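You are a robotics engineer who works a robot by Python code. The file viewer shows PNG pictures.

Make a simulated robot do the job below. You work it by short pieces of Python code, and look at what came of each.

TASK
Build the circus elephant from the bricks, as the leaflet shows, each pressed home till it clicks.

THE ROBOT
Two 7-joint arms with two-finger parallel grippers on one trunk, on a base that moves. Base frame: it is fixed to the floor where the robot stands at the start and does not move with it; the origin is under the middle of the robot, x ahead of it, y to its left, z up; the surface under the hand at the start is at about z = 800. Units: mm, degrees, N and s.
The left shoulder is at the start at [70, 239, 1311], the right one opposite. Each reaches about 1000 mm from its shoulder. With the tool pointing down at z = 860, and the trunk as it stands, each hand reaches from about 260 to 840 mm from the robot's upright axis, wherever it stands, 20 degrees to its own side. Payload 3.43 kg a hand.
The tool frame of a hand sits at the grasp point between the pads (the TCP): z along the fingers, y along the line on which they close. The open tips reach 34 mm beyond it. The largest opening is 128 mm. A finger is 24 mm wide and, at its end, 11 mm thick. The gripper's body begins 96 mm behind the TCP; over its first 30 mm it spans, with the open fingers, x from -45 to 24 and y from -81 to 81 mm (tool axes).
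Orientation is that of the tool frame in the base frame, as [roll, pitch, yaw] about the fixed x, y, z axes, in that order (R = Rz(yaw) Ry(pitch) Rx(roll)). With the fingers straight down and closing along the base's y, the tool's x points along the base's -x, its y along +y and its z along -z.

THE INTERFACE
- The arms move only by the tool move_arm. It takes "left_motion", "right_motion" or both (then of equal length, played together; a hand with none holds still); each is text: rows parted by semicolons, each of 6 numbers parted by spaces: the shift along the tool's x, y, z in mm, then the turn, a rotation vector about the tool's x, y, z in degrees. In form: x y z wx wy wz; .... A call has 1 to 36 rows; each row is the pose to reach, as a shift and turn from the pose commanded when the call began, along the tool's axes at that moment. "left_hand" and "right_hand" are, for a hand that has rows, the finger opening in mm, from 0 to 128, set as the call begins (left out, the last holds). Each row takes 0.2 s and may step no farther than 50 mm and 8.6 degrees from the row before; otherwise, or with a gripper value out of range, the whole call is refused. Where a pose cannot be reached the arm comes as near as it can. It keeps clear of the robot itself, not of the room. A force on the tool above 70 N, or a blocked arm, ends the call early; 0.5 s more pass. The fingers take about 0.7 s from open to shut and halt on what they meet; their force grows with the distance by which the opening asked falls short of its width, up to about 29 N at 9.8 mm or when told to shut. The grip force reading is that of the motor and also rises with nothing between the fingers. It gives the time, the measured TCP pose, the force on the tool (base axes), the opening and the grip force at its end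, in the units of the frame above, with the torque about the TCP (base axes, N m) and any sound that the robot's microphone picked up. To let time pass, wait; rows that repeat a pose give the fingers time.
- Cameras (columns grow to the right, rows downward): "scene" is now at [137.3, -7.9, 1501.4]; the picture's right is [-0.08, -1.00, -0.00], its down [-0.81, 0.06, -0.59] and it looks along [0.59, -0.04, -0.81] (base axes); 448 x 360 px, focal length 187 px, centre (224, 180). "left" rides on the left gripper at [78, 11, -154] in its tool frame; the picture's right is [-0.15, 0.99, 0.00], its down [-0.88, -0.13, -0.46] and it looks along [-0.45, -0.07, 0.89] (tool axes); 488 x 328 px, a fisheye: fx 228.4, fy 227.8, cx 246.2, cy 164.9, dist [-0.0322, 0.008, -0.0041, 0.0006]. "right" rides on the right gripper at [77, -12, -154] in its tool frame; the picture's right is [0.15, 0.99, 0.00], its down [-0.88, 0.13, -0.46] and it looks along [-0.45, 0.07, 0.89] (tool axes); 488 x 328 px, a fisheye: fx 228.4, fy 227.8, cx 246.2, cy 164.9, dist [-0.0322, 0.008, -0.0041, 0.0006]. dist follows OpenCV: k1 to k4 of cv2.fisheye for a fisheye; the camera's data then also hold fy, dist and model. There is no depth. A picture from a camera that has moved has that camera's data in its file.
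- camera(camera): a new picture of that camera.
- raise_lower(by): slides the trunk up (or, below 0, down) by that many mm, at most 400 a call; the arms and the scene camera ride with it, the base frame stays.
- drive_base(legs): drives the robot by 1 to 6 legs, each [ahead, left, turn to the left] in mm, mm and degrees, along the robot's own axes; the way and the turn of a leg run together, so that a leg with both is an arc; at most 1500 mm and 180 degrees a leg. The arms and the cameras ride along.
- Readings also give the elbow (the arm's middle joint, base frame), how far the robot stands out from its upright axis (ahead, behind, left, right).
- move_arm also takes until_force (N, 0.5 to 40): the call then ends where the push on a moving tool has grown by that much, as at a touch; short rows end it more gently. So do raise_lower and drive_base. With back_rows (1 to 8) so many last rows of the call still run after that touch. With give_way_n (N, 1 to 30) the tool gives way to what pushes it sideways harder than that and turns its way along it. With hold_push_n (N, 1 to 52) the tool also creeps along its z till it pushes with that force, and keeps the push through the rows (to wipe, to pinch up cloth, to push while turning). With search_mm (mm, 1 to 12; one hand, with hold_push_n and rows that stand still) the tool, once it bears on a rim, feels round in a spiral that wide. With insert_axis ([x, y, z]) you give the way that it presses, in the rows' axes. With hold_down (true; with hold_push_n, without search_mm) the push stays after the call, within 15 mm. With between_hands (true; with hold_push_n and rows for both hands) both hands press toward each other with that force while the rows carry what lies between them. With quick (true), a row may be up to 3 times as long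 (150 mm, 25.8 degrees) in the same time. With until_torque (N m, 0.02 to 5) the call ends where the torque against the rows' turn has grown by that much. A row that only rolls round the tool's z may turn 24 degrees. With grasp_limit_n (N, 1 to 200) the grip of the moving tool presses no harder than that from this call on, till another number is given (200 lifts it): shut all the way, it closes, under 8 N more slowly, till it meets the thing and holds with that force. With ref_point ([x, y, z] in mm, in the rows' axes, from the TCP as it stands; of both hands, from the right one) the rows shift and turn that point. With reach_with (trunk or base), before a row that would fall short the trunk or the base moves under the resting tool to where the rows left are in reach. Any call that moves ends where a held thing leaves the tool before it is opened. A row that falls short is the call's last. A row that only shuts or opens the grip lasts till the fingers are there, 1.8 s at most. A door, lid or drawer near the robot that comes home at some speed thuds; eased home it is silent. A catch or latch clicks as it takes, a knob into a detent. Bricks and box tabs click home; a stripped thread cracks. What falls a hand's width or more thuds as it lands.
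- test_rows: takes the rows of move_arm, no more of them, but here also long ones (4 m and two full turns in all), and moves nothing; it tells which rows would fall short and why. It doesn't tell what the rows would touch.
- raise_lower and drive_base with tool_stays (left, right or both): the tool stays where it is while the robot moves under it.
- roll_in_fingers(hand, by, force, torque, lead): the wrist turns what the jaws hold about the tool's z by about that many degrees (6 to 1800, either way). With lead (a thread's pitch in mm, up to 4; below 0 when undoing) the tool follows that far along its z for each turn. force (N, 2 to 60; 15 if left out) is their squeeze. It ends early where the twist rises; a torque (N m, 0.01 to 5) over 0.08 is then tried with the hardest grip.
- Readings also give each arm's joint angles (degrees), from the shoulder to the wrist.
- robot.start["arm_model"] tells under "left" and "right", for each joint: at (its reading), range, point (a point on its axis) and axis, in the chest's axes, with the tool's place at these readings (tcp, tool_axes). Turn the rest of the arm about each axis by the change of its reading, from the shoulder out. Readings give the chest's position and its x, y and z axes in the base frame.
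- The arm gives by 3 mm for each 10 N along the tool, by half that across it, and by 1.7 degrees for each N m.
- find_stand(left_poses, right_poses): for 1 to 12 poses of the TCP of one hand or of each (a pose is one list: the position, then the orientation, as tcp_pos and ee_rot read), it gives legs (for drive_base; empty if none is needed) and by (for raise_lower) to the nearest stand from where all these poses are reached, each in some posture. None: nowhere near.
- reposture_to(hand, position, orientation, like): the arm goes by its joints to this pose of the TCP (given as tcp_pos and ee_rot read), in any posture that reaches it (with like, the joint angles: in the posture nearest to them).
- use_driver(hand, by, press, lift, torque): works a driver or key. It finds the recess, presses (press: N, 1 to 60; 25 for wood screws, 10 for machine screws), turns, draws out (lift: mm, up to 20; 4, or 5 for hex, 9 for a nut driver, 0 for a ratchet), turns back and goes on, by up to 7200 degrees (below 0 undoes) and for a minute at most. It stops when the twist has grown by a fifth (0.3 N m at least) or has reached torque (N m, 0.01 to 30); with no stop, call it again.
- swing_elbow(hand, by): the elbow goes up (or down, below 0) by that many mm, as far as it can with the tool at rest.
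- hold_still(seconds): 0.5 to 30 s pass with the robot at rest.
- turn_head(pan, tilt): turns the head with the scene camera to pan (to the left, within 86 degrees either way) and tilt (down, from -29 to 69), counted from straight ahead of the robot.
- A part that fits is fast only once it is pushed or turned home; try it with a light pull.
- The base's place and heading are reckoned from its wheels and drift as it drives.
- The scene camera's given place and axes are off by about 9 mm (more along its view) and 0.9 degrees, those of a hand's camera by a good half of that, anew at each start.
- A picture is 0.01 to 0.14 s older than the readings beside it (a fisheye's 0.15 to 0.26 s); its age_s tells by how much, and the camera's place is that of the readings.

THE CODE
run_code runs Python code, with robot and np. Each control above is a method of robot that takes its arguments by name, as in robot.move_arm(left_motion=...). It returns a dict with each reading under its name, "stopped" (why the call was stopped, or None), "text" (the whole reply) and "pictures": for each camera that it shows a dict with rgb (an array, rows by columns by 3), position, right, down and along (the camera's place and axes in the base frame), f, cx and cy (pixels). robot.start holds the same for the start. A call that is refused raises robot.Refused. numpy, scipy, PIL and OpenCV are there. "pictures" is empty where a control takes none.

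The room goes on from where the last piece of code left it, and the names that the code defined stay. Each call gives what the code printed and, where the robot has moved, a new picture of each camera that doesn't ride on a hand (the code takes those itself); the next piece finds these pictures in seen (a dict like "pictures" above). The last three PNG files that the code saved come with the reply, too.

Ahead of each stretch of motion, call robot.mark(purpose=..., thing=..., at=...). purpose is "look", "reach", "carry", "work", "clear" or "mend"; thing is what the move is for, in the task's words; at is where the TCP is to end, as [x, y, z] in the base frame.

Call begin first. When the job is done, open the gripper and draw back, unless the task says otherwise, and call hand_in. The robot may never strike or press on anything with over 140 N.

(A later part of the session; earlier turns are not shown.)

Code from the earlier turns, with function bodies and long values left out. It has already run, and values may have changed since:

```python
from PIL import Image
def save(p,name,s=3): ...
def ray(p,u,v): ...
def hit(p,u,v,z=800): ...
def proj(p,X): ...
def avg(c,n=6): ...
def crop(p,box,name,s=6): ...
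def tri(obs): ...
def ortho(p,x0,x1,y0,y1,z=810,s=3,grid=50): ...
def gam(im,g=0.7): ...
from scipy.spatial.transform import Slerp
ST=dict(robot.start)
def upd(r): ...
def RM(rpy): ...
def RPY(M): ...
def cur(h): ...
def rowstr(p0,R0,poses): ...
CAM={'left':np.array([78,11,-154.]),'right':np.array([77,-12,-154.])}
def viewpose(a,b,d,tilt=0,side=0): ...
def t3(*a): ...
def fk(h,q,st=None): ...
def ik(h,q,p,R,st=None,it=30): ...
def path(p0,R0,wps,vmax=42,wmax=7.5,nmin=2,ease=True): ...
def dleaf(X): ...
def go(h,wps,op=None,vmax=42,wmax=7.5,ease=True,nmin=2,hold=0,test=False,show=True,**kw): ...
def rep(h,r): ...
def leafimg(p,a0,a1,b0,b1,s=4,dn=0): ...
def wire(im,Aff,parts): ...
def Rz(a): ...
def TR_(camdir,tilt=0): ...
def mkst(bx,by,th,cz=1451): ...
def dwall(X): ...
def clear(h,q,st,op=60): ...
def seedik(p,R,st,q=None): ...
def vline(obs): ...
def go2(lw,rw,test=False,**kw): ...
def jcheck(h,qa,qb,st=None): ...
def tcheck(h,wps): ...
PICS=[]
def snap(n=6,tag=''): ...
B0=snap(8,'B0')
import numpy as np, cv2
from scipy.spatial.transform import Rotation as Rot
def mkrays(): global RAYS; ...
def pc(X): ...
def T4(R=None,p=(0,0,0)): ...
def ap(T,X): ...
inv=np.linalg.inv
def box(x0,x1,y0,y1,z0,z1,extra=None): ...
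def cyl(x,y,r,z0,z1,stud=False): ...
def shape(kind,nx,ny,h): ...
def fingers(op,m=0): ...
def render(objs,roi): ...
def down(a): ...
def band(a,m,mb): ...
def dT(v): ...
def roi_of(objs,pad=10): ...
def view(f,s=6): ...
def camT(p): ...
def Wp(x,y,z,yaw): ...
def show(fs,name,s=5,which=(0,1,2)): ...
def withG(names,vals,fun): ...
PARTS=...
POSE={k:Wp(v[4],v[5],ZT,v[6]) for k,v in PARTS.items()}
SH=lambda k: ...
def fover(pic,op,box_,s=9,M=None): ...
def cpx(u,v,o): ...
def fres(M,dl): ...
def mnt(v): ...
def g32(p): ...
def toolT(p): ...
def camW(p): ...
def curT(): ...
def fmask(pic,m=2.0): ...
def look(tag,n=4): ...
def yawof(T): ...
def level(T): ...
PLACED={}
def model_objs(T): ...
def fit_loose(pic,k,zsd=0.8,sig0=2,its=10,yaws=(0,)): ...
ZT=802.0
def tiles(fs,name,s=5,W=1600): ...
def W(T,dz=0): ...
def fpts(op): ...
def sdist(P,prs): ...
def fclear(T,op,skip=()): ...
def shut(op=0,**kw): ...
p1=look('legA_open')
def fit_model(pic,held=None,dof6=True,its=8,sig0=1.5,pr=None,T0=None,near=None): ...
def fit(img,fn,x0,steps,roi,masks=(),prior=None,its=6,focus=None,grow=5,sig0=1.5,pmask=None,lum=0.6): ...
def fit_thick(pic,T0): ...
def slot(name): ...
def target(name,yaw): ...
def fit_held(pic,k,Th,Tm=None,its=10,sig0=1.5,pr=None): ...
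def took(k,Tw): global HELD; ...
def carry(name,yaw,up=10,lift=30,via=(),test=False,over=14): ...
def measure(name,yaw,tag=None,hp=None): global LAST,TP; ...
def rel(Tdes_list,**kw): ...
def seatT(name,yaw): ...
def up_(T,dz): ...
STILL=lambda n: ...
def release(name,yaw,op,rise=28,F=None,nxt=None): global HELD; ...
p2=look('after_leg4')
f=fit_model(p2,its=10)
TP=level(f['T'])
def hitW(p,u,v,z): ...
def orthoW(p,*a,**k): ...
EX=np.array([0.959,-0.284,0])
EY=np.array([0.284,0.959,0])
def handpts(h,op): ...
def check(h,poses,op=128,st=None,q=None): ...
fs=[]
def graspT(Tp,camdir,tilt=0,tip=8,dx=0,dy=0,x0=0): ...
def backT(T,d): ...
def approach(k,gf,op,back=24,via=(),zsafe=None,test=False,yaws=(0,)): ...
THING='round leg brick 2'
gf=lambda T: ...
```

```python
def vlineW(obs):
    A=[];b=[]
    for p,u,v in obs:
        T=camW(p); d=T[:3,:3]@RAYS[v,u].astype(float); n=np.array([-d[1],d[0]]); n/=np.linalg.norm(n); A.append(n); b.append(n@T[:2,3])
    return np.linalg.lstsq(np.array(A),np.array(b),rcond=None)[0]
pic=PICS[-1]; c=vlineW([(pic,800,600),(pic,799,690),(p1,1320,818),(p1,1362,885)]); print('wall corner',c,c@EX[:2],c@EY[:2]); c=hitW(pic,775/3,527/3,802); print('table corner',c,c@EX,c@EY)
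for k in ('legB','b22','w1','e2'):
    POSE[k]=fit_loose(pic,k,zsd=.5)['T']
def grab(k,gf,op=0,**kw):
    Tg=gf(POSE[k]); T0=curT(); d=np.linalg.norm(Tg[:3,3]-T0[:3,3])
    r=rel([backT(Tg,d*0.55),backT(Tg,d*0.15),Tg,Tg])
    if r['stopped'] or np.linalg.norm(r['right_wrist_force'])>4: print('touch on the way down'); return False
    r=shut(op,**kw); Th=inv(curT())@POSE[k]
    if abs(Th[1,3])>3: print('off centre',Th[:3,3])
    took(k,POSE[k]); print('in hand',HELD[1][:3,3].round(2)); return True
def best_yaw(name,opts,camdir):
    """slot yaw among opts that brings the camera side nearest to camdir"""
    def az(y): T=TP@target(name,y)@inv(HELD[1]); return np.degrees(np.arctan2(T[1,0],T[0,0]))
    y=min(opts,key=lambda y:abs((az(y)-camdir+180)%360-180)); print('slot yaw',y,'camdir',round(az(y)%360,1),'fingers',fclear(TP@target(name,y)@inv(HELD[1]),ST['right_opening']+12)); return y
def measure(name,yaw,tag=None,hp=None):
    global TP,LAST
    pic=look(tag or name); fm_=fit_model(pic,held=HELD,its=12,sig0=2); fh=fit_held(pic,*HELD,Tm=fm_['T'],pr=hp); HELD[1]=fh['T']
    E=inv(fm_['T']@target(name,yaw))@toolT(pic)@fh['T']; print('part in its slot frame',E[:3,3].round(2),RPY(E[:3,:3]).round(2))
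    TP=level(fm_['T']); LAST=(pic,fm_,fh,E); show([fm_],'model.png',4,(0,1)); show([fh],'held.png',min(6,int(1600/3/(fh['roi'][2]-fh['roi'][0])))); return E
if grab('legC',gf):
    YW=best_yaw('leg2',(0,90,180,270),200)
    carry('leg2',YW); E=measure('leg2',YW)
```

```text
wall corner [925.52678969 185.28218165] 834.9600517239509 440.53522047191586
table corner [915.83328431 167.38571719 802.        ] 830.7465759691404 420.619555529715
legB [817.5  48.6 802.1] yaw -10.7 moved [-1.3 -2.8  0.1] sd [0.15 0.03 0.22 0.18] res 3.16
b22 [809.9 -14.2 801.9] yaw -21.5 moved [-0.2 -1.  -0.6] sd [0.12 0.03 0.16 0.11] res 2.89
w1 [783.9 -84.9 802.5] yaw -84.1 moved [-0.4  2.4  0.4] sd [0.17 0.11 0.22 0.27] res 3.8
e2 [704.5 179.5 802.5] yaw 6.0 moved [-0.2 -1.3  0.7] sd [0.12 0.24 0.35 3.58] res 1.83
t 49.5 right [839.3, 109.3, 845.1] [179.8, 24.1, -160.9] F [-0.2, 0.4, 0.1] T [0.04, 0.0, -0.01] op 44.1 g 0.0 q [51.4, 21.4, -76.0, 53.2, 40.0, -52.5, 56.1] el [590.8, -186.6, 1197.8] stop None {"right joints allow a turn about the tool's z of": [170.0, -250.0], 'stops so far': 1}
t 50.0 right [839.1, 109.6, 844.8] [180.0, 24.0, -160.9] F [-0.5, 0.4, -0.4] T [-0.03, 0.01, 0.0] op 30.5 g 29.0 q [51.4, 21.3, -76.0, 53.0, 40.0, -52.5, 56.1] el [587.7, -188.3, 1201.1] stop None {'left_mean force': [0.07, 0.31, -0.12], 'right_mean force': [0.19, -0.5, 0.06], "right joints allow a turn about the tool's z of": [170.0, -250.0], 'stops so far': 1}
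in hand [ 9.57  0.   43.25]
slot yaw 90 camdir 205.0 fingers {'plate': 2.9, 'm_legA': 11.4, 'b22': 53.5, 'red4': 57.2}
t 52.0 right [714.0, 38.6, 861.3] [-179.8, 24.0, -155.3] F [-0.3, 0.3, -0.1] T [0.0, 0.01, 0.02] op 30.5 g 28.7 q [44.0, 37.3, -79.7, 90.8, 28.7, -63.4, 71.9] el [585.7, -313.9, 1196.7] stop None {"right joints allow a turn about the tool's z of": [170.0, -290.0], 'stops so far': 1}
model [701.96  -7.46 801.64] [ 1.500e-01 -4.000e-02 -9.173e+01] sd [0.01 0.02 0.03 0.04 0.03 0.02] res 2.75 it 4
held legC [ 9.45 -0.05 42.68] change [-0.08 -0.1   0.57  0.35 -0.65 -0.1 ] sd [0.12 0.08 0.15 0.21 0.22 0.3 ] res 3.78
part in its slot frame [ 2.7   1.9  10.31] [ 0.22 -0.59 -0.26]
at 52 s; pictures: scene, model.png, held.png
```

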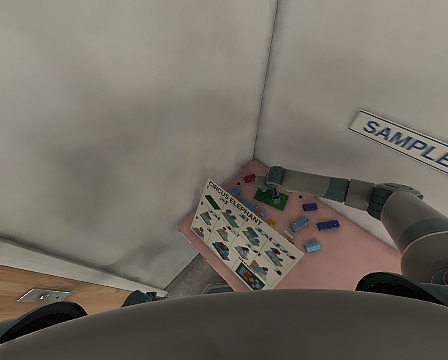

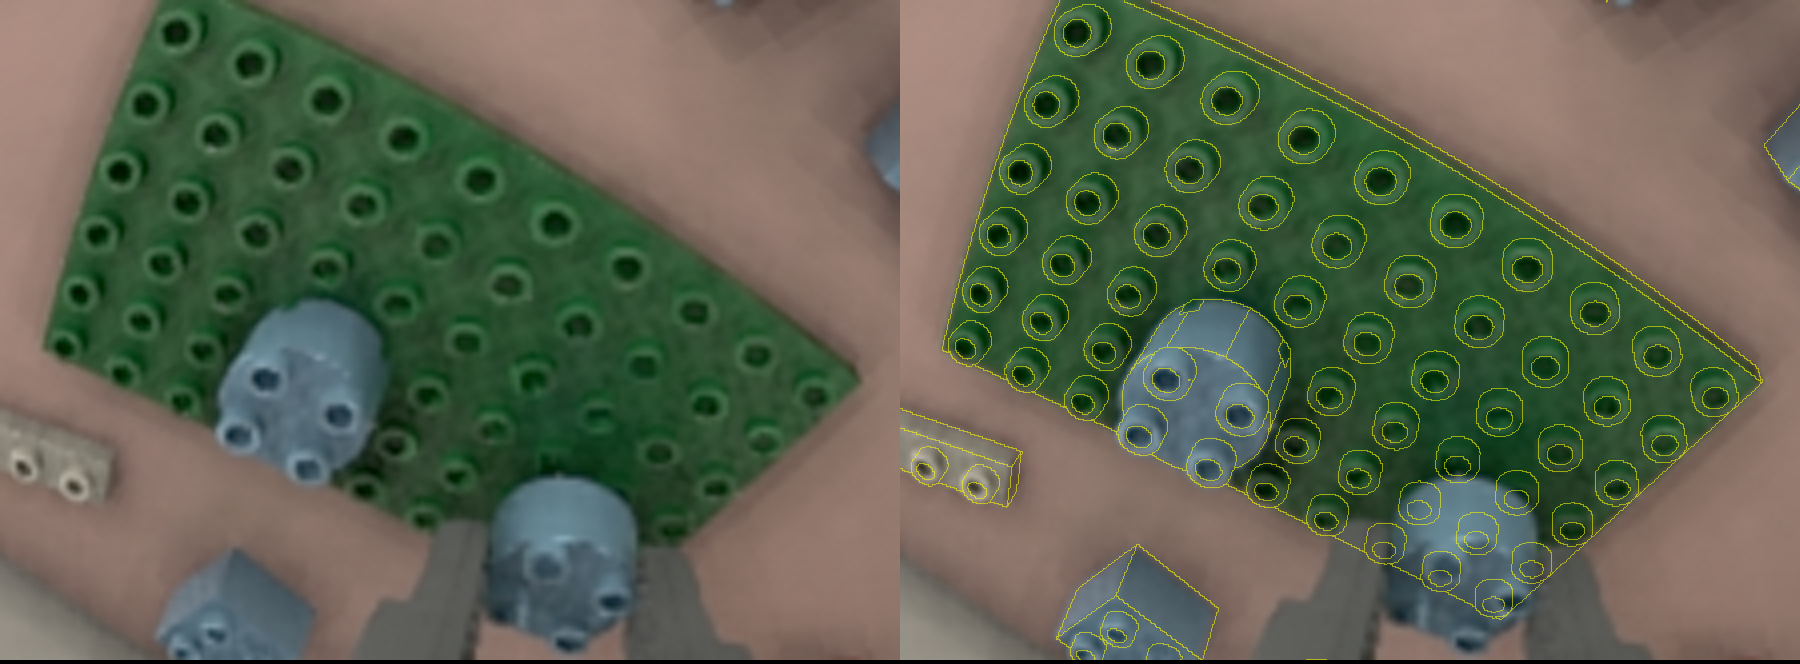

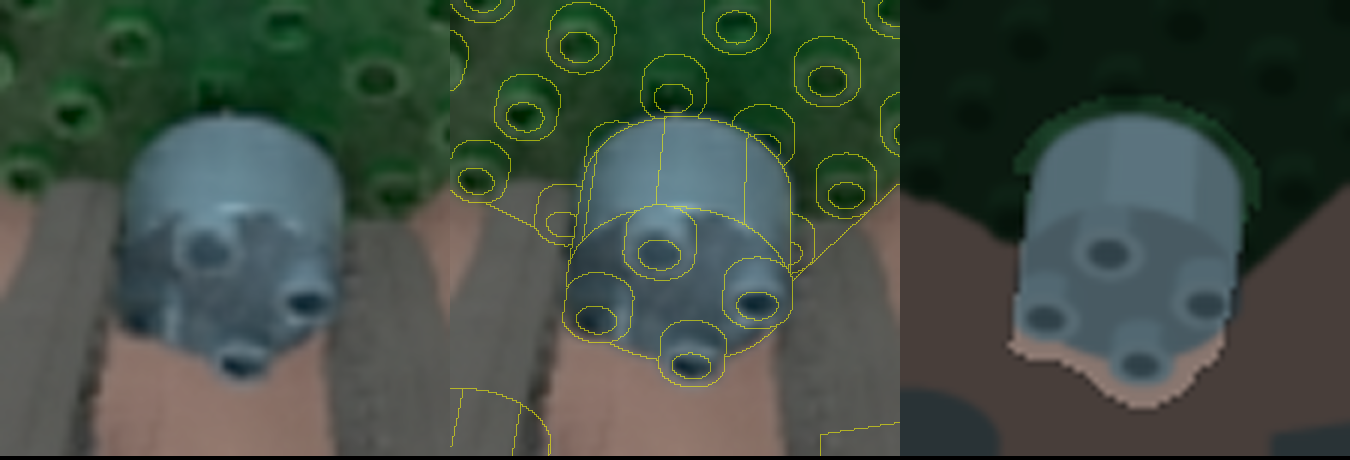

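```python
WX=834; WY=436
def lower(name,yaw,h=5.6):
    Ts=seatT(name,yaw); z0=curT()[2,3]-Ts[2,3]
    robot.mark(purpose='carry',thing=THING,at=Ts[:3,3].round().tolist())
    return rel([up_(Ts,max(h,(z0+h)/2)),up_(Ts,h),up_(Ts,h)])
def press(name,yaw,F=24,search=None,n=5):
    Ts=seatT(name,yaw); R=curT()[:3,:3]; ax=R.T@[0,0,-1.]; kw={}
    if search: kw['search_mm']=search
    if ax[2]<0.9995: kw['insert_axis']=ax.round(4).tolist()
    robot.mark(purpose='work',thing=THING,at=Ts[:3,3].round().tolist())
    r=upd(robot.move_arm(right_motion=STILL(n),hold_push_n=F,**kw)); rep('right',r); print('from seat',(curT()[:3,3]-Ts[:3,3]).round(2)); return r
lower('leg2',YW); E=measure('leg2',YW)
if np.hypot(*E[:2,3])<0.6: r=press('leg2',YW,search=2)
```

```text
t 53.3 right [710.2, 34.0, 855.5] [-180.0, 24.0, -154.7] F [0.4, -0.1, -0.3] T [-0.04, 0.0, -0.01] op 30.5 g 29.3 q [43.4, 37.5, -79.8, 91.0, 28.3, -62.8, 71.7] el [582.9, -321.7, 1195.1] stop None {"right joints allow a turn about the tool's z of": [170.0, -290.0], 'stops so far': 1}
model [701.82  -8.69 800.72] [ 2.100e-01  9.000e-02 -9.156e+01] sd [0.01 0.02 0.03 0.04 0.03 0.02] res 2.79 it 4
held legC [ 9.34 -0.14 42.8 ] change [ 0.16 -0.01 -0.07  0.04 -0.32 -0.01] sd [0.1  0.08 0.14 0.19 0.21 0.27] res 3.66
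part in its slot frame [-0.83 -1.26  4.85] [ 0.21 -0.8   0.2 ]
at 54 s; pictures: scene, model.png, held.png
```

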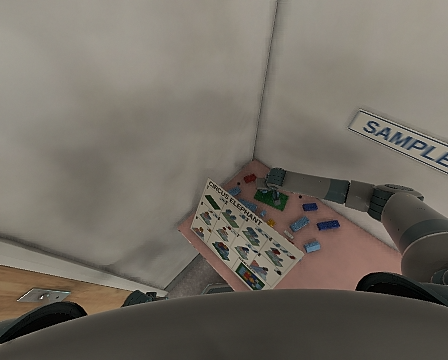

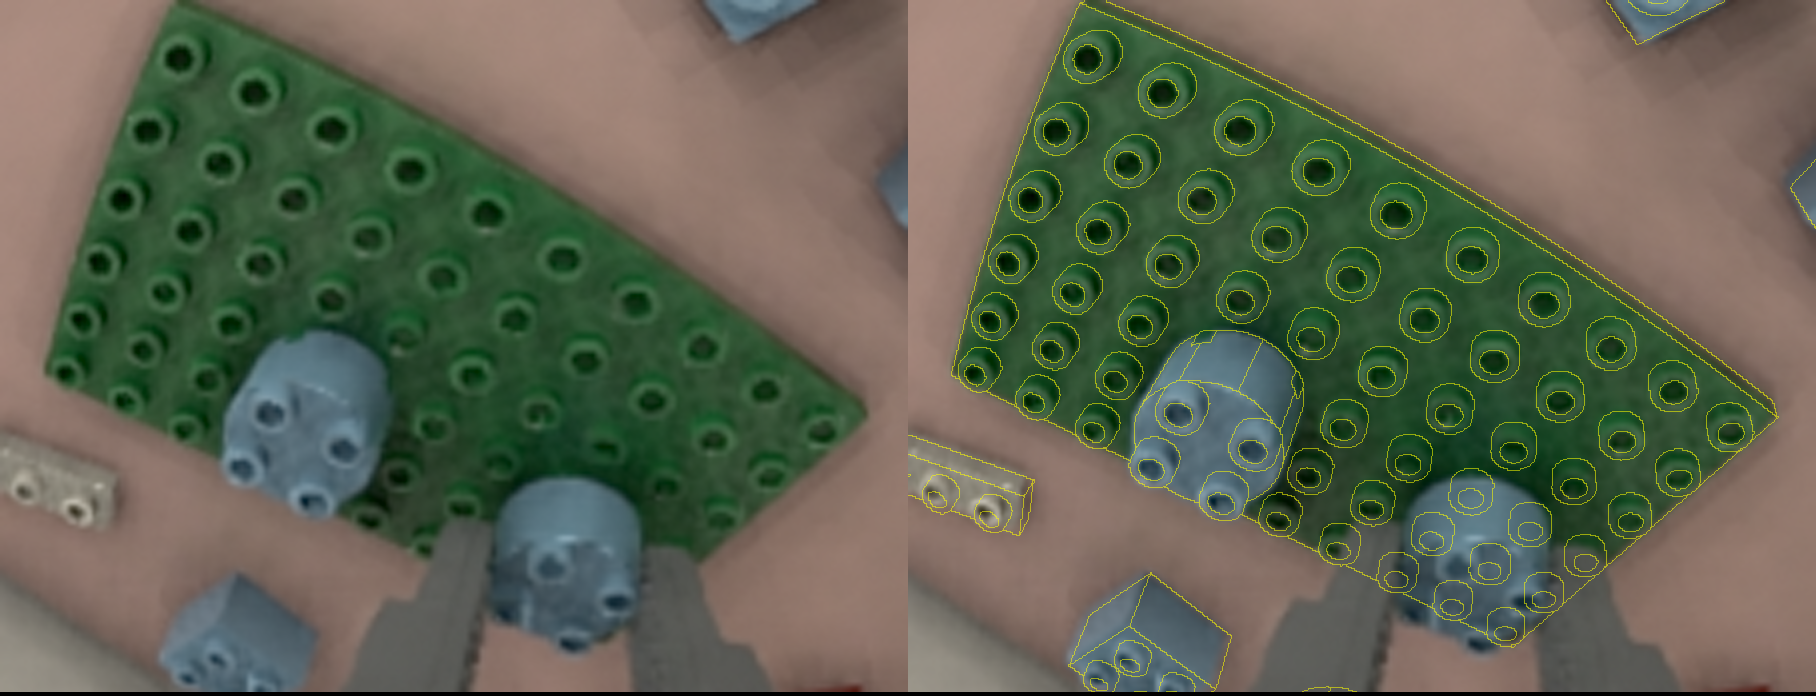

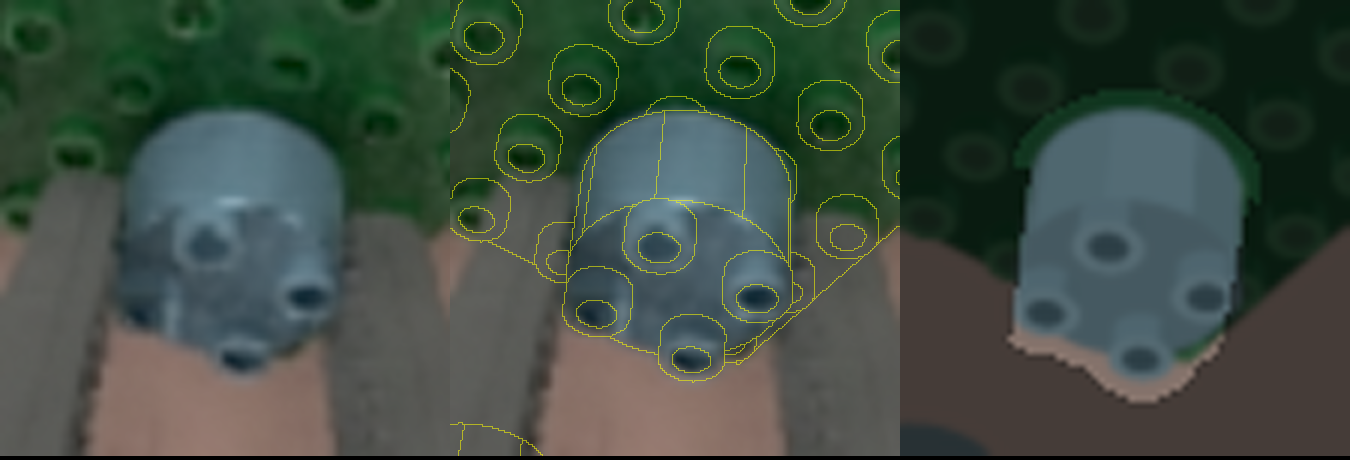

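```python
for i in range(2):
    E=measure('leg2',YW); print(ST['right_tcp_pos'],ST['right_ee_rot'],PICS[-1]['position'],ST['chest position'])
print(PICS[-3]['tcp'],PICS[-3]['position'],PICS[-4]['tcp'],PICS[-4]['position'])
```

```text
model [701.78  -8.59 800.66] [  0.15   0.16 -91.53] sd [0.01 0.02 0.03 0.04 0.03 0.02] res 2.73 it 4
held legC [ 9.33 -0.17 42.8 ] change [ 0.02 -0.02  0.   -0.04 -0.07 -0.01] sd [0.1  0.08 0.15 0.19 0.21 0.27] res 3.55
part in its slot frame [-0.89 -1.21  4.87] [ 0.19 -0.89  0.21]
[710.0, 34.1, 855.0] [-180.0, 24.0, -154.7] [593.5 -32.4 965.6] [62.9, -81.4, 1451.2]
model [701.86  -8.61 800.62] [  0.14   0.15 -91.52] sd [0.01 0.02 0.03 0.04 0.03 0.02] res 2.76 it 4
held legC [ 9.34 -0.16 42.75] change [-0.03 -0.01  0.05  0.08 -0.01 -0.02] sd [0.09 0.08 0.14 0.2  0.21 0.27] res 3.59
part in its slot frame [-0.9  -1.2   4.96] [ 0.28 -0.91  0.17]
[710.1, 34.1, 855.0] [-180.0, 24.0, -154.7] [593.6 -32.4 965.6] [62.9, -81.4, 1451.2]
[710.1  34.  855. ] [593.6 -32.5 965.6] [714.1  38.4 861.2] [596.5 -28.7 971.4]
at 55 s; pictures: scene, model.png, held.png
```

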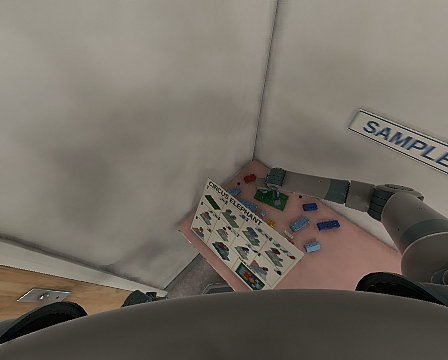

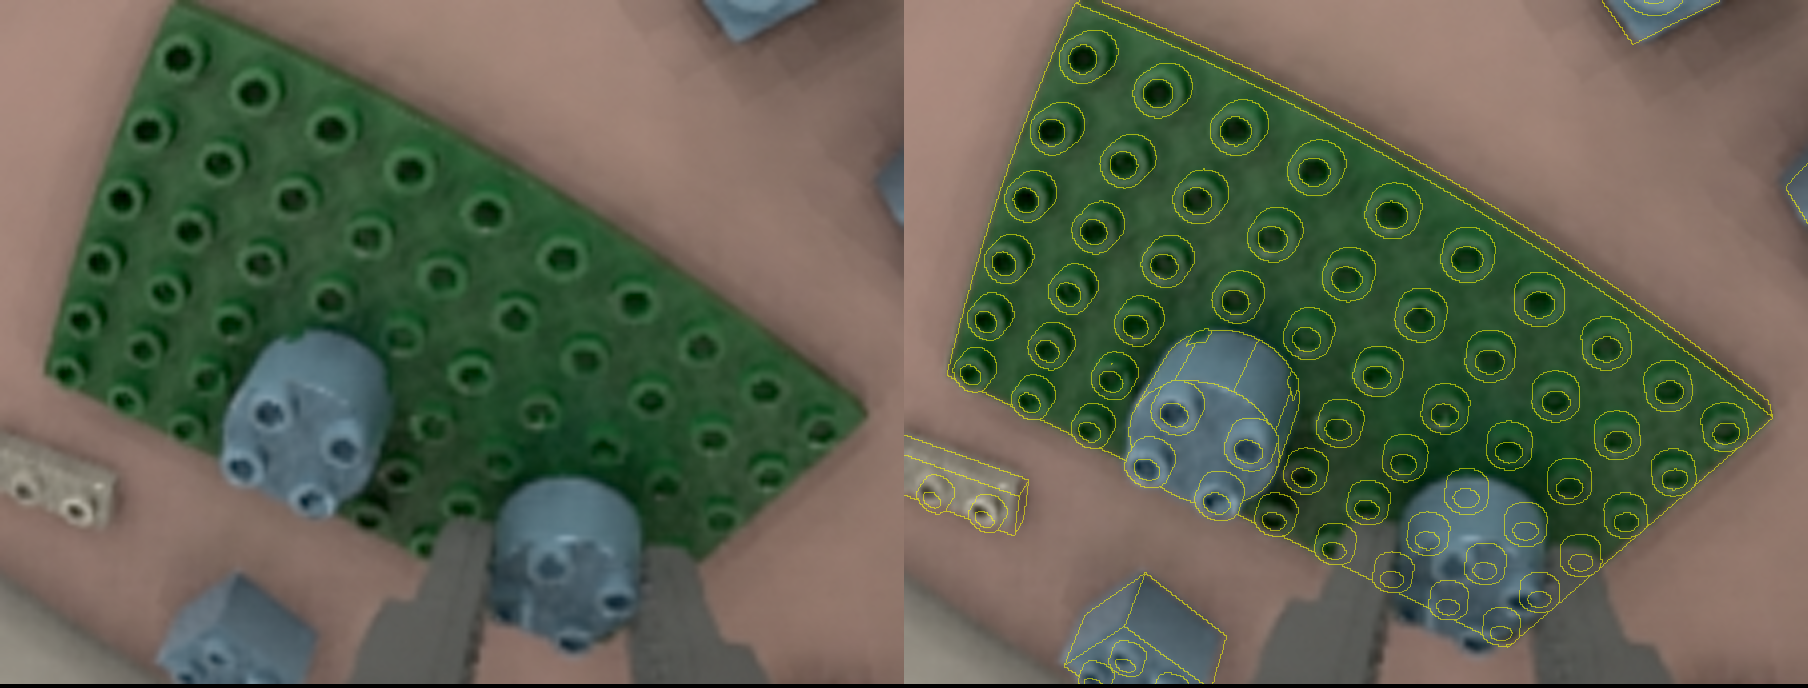

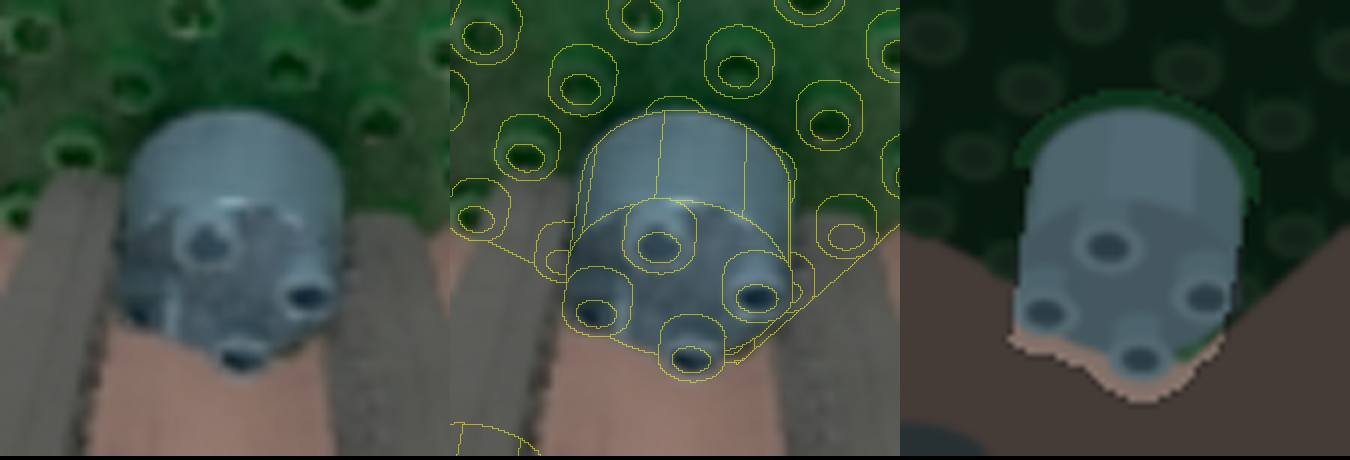

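```python
lower('leg2',YW,h=5.3); E=measure('leg2',YW)
if np.hypot(*E[:2,3])<1.0: r=press('leg2',YW,search=2); print(r['text'][-400:])
```

```text
t 55.5 right [711.4, 35.6, 856.5] [-179.8, 23.9, -155.3] F [-0.1, 0.3, 0.0] T [-0.01, 0.01, -0.03] op 30.5 g 28.4 q [43.4, 37.2, -79.7, 90.8, 28.3, -63.3, 72.1] el [582.3, -316.7, 1193.2] stop None {'left_mean force': [0.0, 0.18, 0.32], 'right_mean force': [0.22, -0.14, -0.05], "right joints allow a turn about the tool's z of": [170.0, -290.0], 'stops so far': 1}
model [702.76  -8.63 801.21] [  0.21   0.11 -91.62] sd [0.01 0.02 0.03 0.04 0.03 0.02] res 2.69 it 4
held legC [ 9.26 -0.05 42.86] change [ 0.06  0.15 -0.07  0.12 -0.07  0.19] sd [0.13 0.09 0.17 0.21 0.22 0.29] res 3.38
part in its slot frame [-0.54  0.41  5.9 ] [ 0.31 -0.87 -0.17]
t 72.0 right [710.1, 38.8, 849.0] [180.0, 25.0, -154.8] F [-1.4, -1.2, 5.1] T [-0.04, -0.14, -0.04] op 30.5 g 28.9 q [40.6, 36.4, -76.3, 90.0, 25.8, -63.1, 70.3] el [572.2, -317.7, 1182.6] stop stopped in row 5 (right hand): it sank and bears again, or is held from two sides; the commanded pose is now the measured one {'left_mean force': [0.0, -0.03, -0.02], 'right_mean force': [-0.03, -0.5, 8.32], "right joints allow a turn about the tool's z of": [170.0, -290.0], 'the right tool went since the first touch': [0.1, 1.6, -4.4], 'heard': 'click', 'stops so far': 1, 'stopped in row 5 (right hand)': 'it sank and bears again, or is held from two sides; the commanded pose is now the measured one'}
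from seat [-1.87  3.54 -1.7 ]
2.0, 8.0]
robot x, y, heading: [60.9, -82.0, 31.7]
stands out: [645.0, 299.0, 515.0, 549.0]
chest position: [62.7, -81.5, 1450.8]
chest axes: [[0.8523, 0.5231, -0.0017], [-0.5231, 0.8523, 0.0], [0.0014, 0.0009, 1.0]]
head pan, tilt: [-4.4, 53.7]
heard: click
stops so far: 1
stopped in row 5 (right hand): it sank and bears again, or is held from two sides; the commanded pose is now the measured one
at 72 s; pictures: scene, model.png, held.png
```

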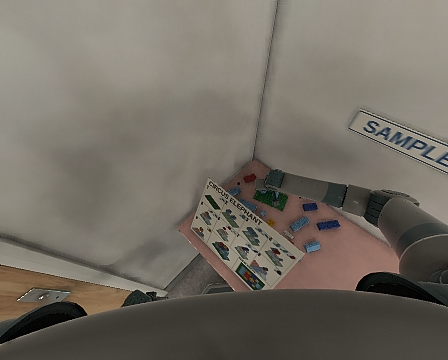

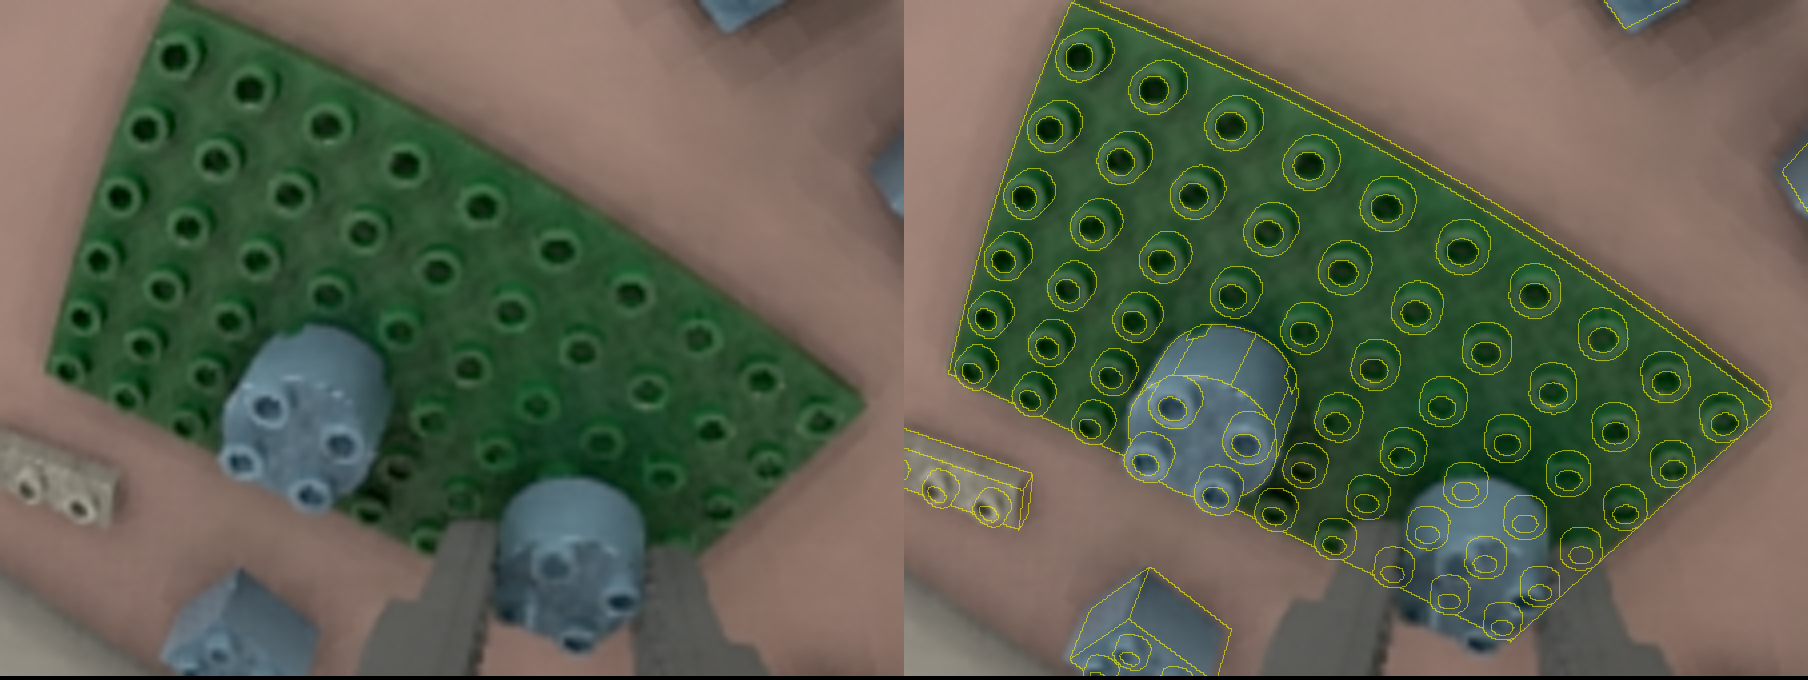

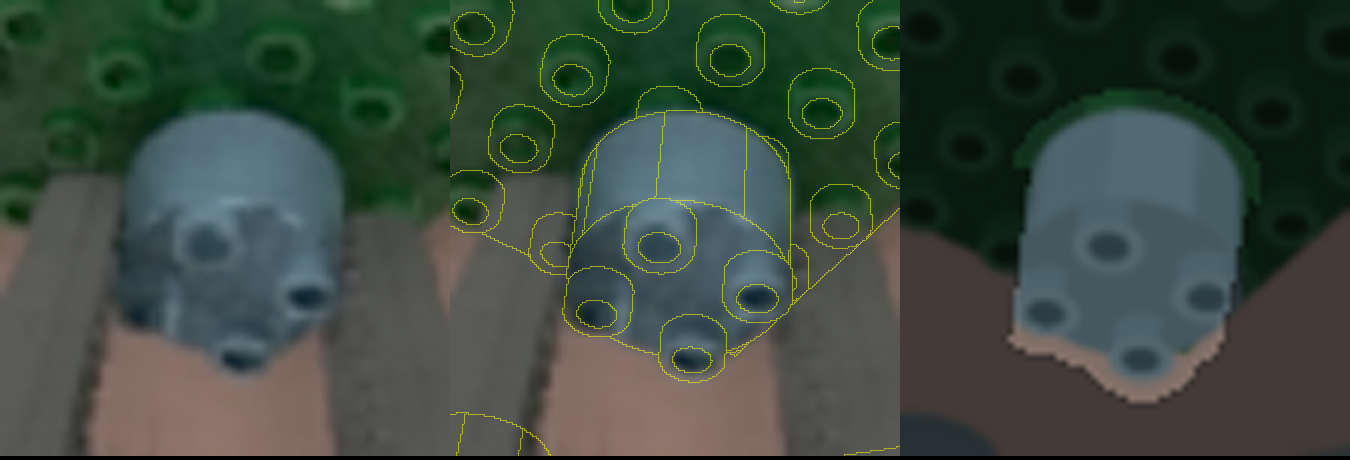

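```python
E=measure('leg2',YW,hp=[3,3,2,2,2,5])
def release(name,yaw,op,rise=28,F=None,keep=None):
    global HELD
    F=np.array(ST['right_wrist_force']) if F is None else F; T0=curT(); R=T0[:3,:3]
    robot.mark(purpose='clear',thing=THING,at=(T0[:3,3]+[0,0,rise]).round().tolist())
    ft=R.T@F; d=ft*np.array([0.18,0.18,0.36])
    if np.linalg.norm(d)>2.2:
        s='%.2f %.2f %.2f 0 0 0'%tuple(d); r=upd(robot.move_arm(right_motion=s)); rep('right',r)
    PLACED[HELD[0]]=target(name,yaw); HELD=None
    T0=curT(); r=rel([T0,up_(T0,rise*0.3),up_(T0,rise)],right_hand=op); return r
if np.linalg.norm(E[:3,3])<1.8:
    release('leg2',YW,44,rise=26)
```

```text
model [700.68  -5.48 800.73] [  0.24   0.17 -91.13] sd [0.01 0.02 0.03 0.03 0.03 0.02] res 2.77 it 5
held legC [10.09 -0.3  40.95] change [-1.24 -0.9   1.44 -0.61  0.67 -0.77] sd [0.06 0.06 0.1  0.24 0.25 0.3 ] res 3.22
part in its slot frame [ 0.12 -0.07  0.28] [ 0.23 -1.1  -0.9 ]
t 74.0 right [712.7, 39.1, 874.9] [180.0, 25.0, -154.8] F [0.7, 0.5, 0.0] T [0.0, -0.01, 0.06] op 44.4 g 0.0 q [41.7, 37.7, -75.4, 93.5, 27.1, -66.0, 70.0] el [578.3, -325.2, 1190.6] stop None {"right joints allow a turn about the tool's z of": [170.0, -290.0], 'stops so far': 1}
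at 74 s; pictures: scene, model.png, held.png
```

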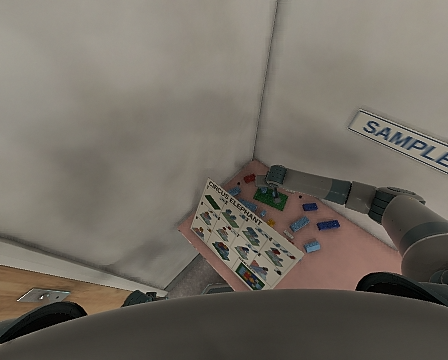

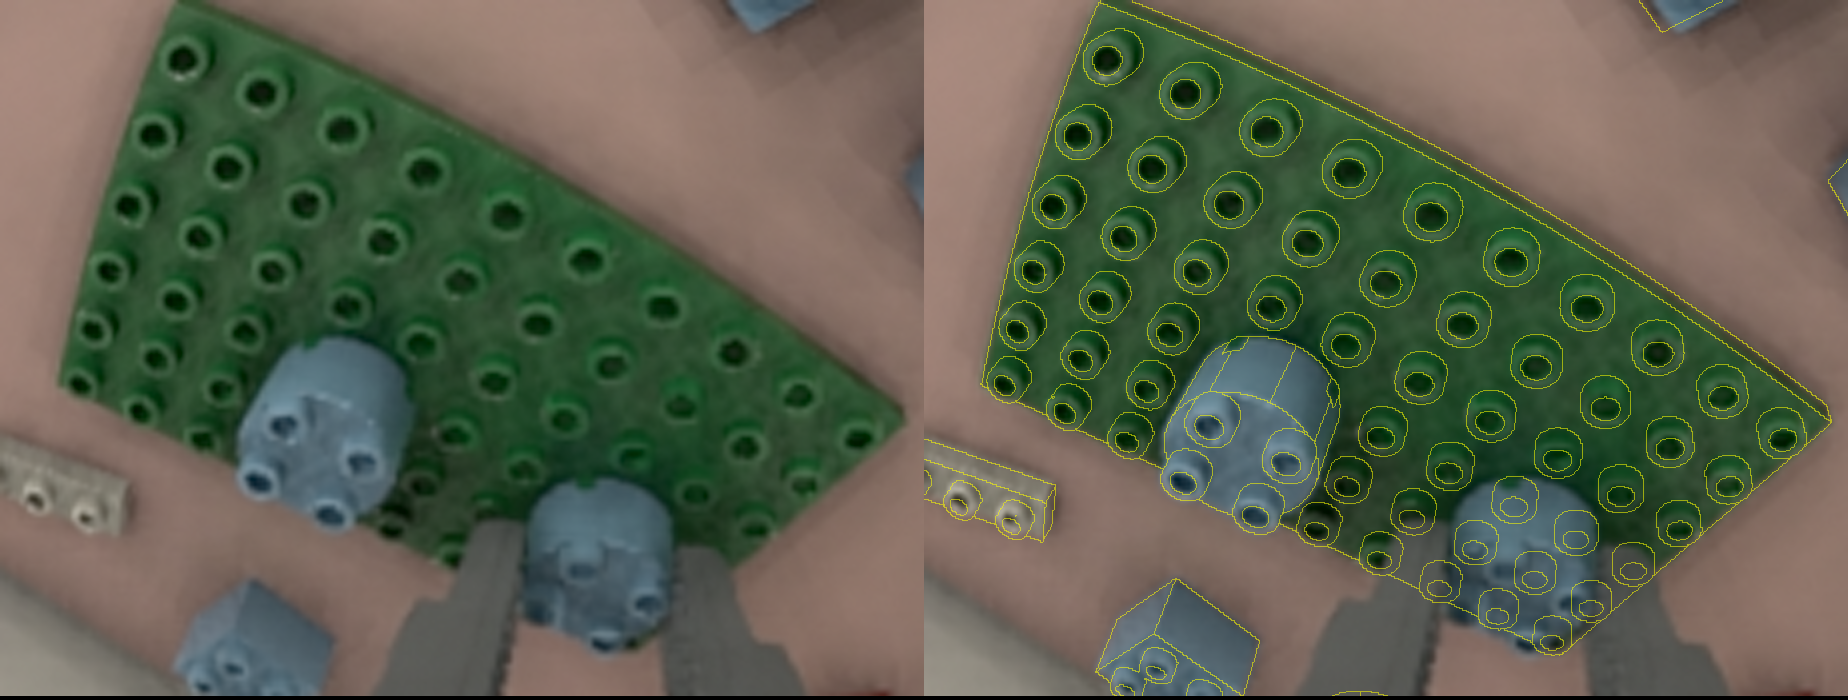

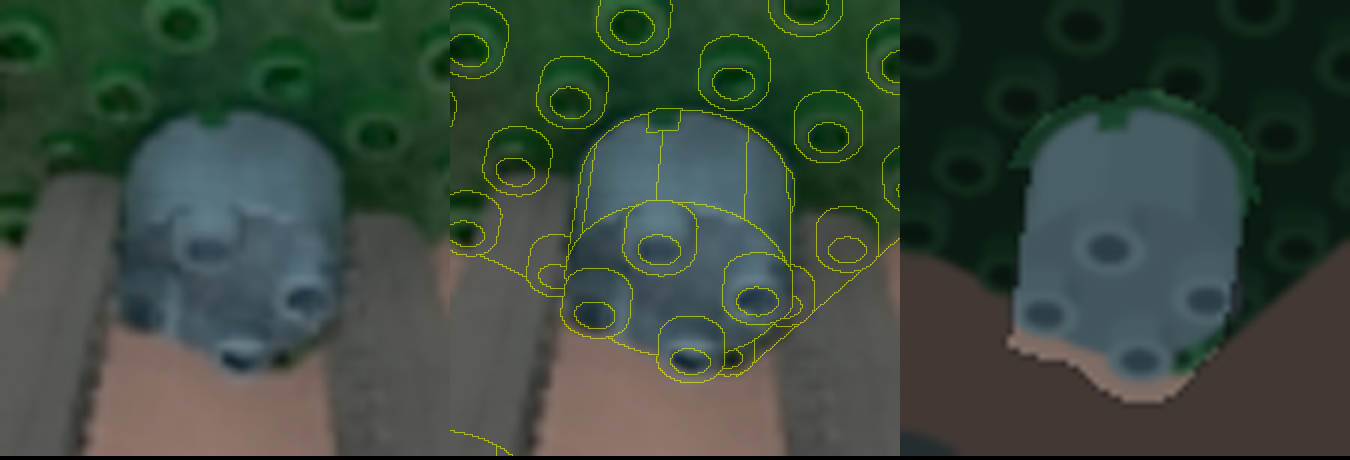

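```python
def carry(name,yaw,up=9,lift=28,via=(),test=False,over=12,clearz=None):
    Tt=TP@target(name,yaw)@inv(HELD[1]); T0=curT(); k=HELD[0]
    top=max([6.4+4.6]+[M[2,3]+PARTS[o][3]*6.4+4.6 for o,M in PLACED.items()]) if clearz is None else clearz
    zb=ZT+max(top,23.8)+8   # underside height while travelling
    hz=(T0@HELD[1])[2,3]; zt=max(T0[2,3]+zb-hz,Tt[2,3]+up+over); d=Tt[:3,3]-T0[:3,3]; d[2]=0; L=np.linalg.norm(d)
    sl=Slerp([0,1],Rot.from_matrix([T0[:3,:3],Tt[:3,:3]])); e=min(0.2,16/L)
    wps=[(T0[:3,3]+[0,0,min(27,(zt-T0[2,3])*0.75)],T0[:3,:3]),(np.r_[(T0[:3,3]+d*2*e)[:2],zt],sl(1.5*e).as_matrix())]+list(via)+[(np.r_[(T0[:3,3]+d*(1-e))[:2],zt],sl(1-e/3).as_matrix()),W(Tt,max(up+5,min(up+over,(zt-Tt[2,3])*0.75))),W(Tt,up)]
    ps=path(*cur('right'),wps,vmax=36); op=ST['right_opening']; ck=check('right',ps,op)
    a,b,h=PARTS[k][1]*8,PARTS[k][2]*8,PARTS[k][3]*6.4
    bp=np.array([[x,y,0] for x in np.linspace(-a,a,7) for y in np.linspace(-b,b,7) if PARTS[k][0]!='round' or np.hypot(x,y)<=a+.1]); mc=(None,99)
    Tl=[T0]+[T4(R,p) for p,R in ps]
    for i in range(1,len(Tl)-1):
        for s_ in (0.5,1):
            T=Tl[i].copy(); T[:3,3]=Tl[i-1][:3,3]*(1-s_)+Tl[i][:3,3]*s_
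            if np.linalg.norm((T-Tt)[:2,3])<2 or np.linalg.norm((T-T0)[:2,3])<2: continue
            P_=np.r_[ap(T@HELD[1],bp),ap(T,fpts(op)[::3])]
            for o,To in list(POSE.items())+[(o,TP@M) for o,M in PLACED.items()]:
                dd=sdist(ap(inv(To),P_),SH(o)).min()
                if dd<mc[1]: mc=(o,round(dd,1))
    tx=robot.test_rows(right_motion=rowstr(*cur('right'),ps))['text']; print('carry',len(ps),mc,ck)
    if test or not tx.startswith('every') or mc[1]<2 or min(ck['leaf'])<10 or min(ck['wall'])<4: print('NOT MOVED',tx); return None
    robot.mark(purpose='carry',thing=THING,at=Tt[:3,3].round().tolist())
    return go('right',wps,vmax=36)
THING='round leg brick 3'
gf=lambda T:graspT(T,180+yawof(T),11,tip=7.5,x0=2)
g=approach('legB',gf,44)
if g and g['res']<4.5 and grab('legB',gf):
    YW=best_yaw('leg1',(0,90,180,270),180)
    if carry('leg1',YW): E=measure('leg1',YW)
```

```text
grasp [813.1  49.4 845.3] {'legB': 8.0, 'b22': 8.7, 'red4': 39.6, 'plate': 52.0} on the way ('legB', 13.7) {'leaf': [118.0, 115.0, 115.0, 139.0], 'wall': [34.0, 42.0, 58.0, 115.0], 'short': np.float64(0.0), 'q': [49.0, 22.0, -65.0, 52.0, 45.0, -69.0, 73.0], 'el': [582.0, -198.0, 1195.0]}
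t 75.9 right [806.3, 50.3, 869.5] [180.0, 10.7, 169.2] F [0.3, -0.4, -0.5] T [0.03, 0.03, -0.03] op 44.4 g 0.1 q [48.9, 25.0, -65.0, 60.7, 44.6, -73.7, 76.7] el [591.8, -218.4, 1199.2] stop None {"right joints allow a turn about the tool's z of": [150.0, -260.0], 'stops so far': 1}
legB [818.   50.  802.3] yaw -10.5 moved [0.4 1.4 0.2] sd [0.19 0.04 0.29 0.23] res 2.7
t 77.5 right [814.9, 50.2, 845.7] [179.9, 10.9, 169.2] F [0.0, -0.3, 0.1] T [-0.03, 0.02, 0.0] op 44.4 g 0.1 q [48.6, 22.5, -64.8, 53.9, 44.3, -69.8, 73.8] el [587.8, -202.1, 1194.8] stop None {"right joints allow a turn about the tool's z of": [150.0, -250.0], 'stops so far': 1}
t 78.7 right [815.1, 49.8, 845.4] [-179.9, 10.8, 169.3] F [-0.4, -0.1, 0.9] T [0.01, 0.01, -0.03] op 30.0 g 28.5 q [48.6, 22.4, -64.8, 53.7, 44.4, -69.8, 73.6] el [587.8, -202.1, 1194.8] stop None {'left_mean force': [-0.1, -0.02, 0.05], 'right_mean force': [0.03, 0.26, 0.07], "right joints allow a turn about the tool's z of": [150.0, -250.0], 'stops so far': 1}
in hand [ 5.34  0.   42.83]
slot yaw 90 camdir 178.7 fingers {'plate': 2.8, 'm_legC': 12.3, 'm_legA': 18.7, 'bodyL': 59.1}
carry 6 ('legC', np.float64(4.4)) {'leaf': [79.0, 107.0, 107.0, 134.0], 'wall': [32.0, 39.0, 56.0, 126.0], 'short': np.float64(0.0), 'q': [41.0, 31.0, -69.0, 85.0, 39.0, -79.0, 85.0], 'el': [567.0, -276.0, 1170.0]}
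t 80.5 right [684.4, 43.0, 860.0] [-179.5, 11.2, 178.8] F [1.4, -0.4, 6.6] T [-0.02, -0.19, -0.01] op 30.7 g 29.5 q [41.6, 30.8, -69.9, 86.1, 38.6, -79.4, 86.3] el [570.4, -279.4, 1175.3] stop None {"right joints allow a turn about the tool's z of": [140.0, -290.0], 'stops so far': 1}
model [701.02  -4.96 800.37] [ 9.000e-02  3.000e-02 -9.126e+01] sd [0.02 0.04 0.05 0.05 0.04 0.03] res 2.85 it 4
held legB [1.800e+00 3.000e-02 4.544e+01] change [ 3.970e+00  1.000e-02 -1.900e+00 -3.000e-02 -1.200e-01  1.165e+01] sd [0.38 0.15 0.62 0.45 0.48 1.25] res 6.57
part in its slot frame [ 5.42 -0.77  7.99] [-0.52 -0.33 11.83]
at 81 s; pictures: scene, c.png, model.png, held.png
```

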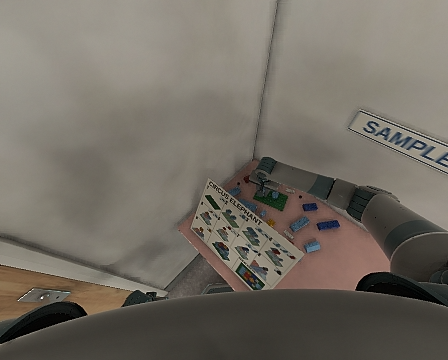

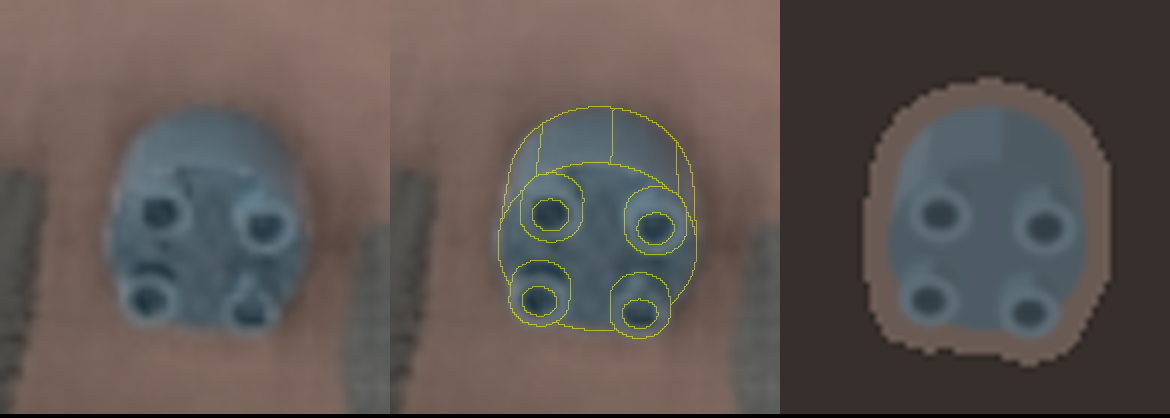

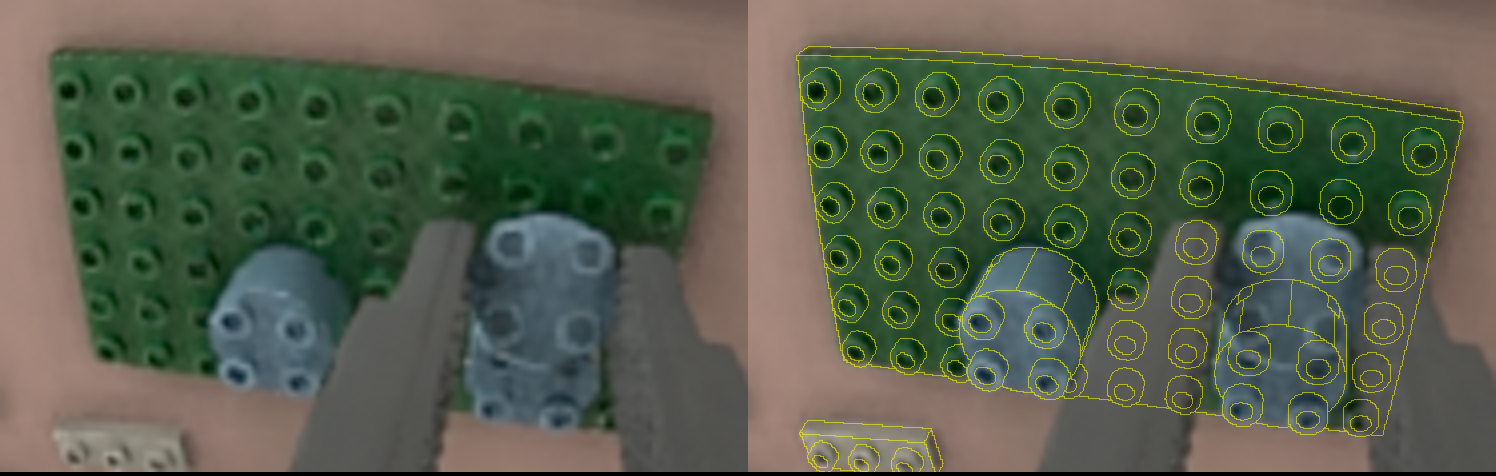

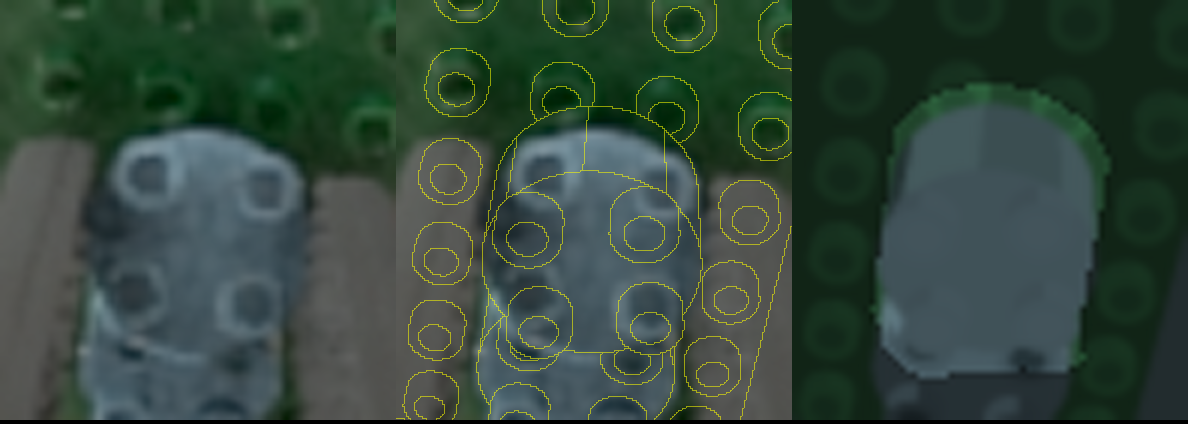

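```python
T0=curT(); robot.mark(purpose='mend',thing=THING,at=(T0[:3,3]+[-8,0,18]).round().tolist())
rel([T4(None,[-2,0,8])@T0,T4(None,[-8,0,18])@T0])
pic=look('legB_tilted'); fm_=fit_model(pic,held=('legB',T4(None,[6,0,0])@HELD[1]),its=10)
Th0=inv(T4(TR_(180,11),[0,0,0]))@T4(Rz(0)); Th0[:3,3]=[5.3,0,42.8]
best=None
for a in (25,35,45):
    T=T4(None,[2,0,30])@T4(Rot.from_euler('y',-a,degrees=True).as_matrix())@T4(None,[-2,0,-30])@Th0
    fh=fit_held(pic,'legB',T,Tm=fm_['T'],its=14,sig0=3,pr=[8,3,8,2,20,6]); print(RPY((toolT(pic)@fh['T'])[:3,:3]).round(1))
    if best is None or fh['res']<best['res']: best=fh
show([best],'held.png',6); crop(pic,(190,90,300,200),'a.png',8)
```

```text
t 81.9 right [674.9, 41.0, 874.9] [-179.8, 10.9, 178.9] F [0.4, 0.2, 0.6] T [-0.01, -0.02, -0.01] op 30.3 g 29.3 q [41.5, 31.9, -69.4, 89.8, 39.0, -81.4, 87.5] el [572.3, -285.7, 1173.0] stop None {"right joints allow a turn about the tool's z of": [140.0, -290.0], 'stops so far': 1}
model [700.66  -5.74 802.34] [ 2.500e-01  4.000e-02 -9.101e+01] sd [0.03 0.04 0.07 0.06 0.05 0.03] res 2.86 it 4
held legB [-0.89  0.17 40.44] change [ 1.07  0.17  2.36  1.13 -2.17  0.85] sd [0.11 0.16 0.41 0.41 0.22 0.3 ] res 4.49
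[  0.5 -27.1  -0.1]
held legB [-5.27 -0.7  37.82] change [ 4.25 -0.7   3.09 -1.16 -5.26  0.76] sd [0.09 0.09 0.29 0.24 0.24 0.28] res 3.96
[ -2.1 -40.1   0.1]
held legB [-5.77 -0.64 39.09] change [ 2.15 -0.64  1.31 -0.94  4.82  0.76] sd [0.12 0.09 0.3  0.26 0.24 0.3 ] res 4.14
[ -1.8 -40.1  -0. ]
at 82 s; pictures: scene, held.png, a.png
```

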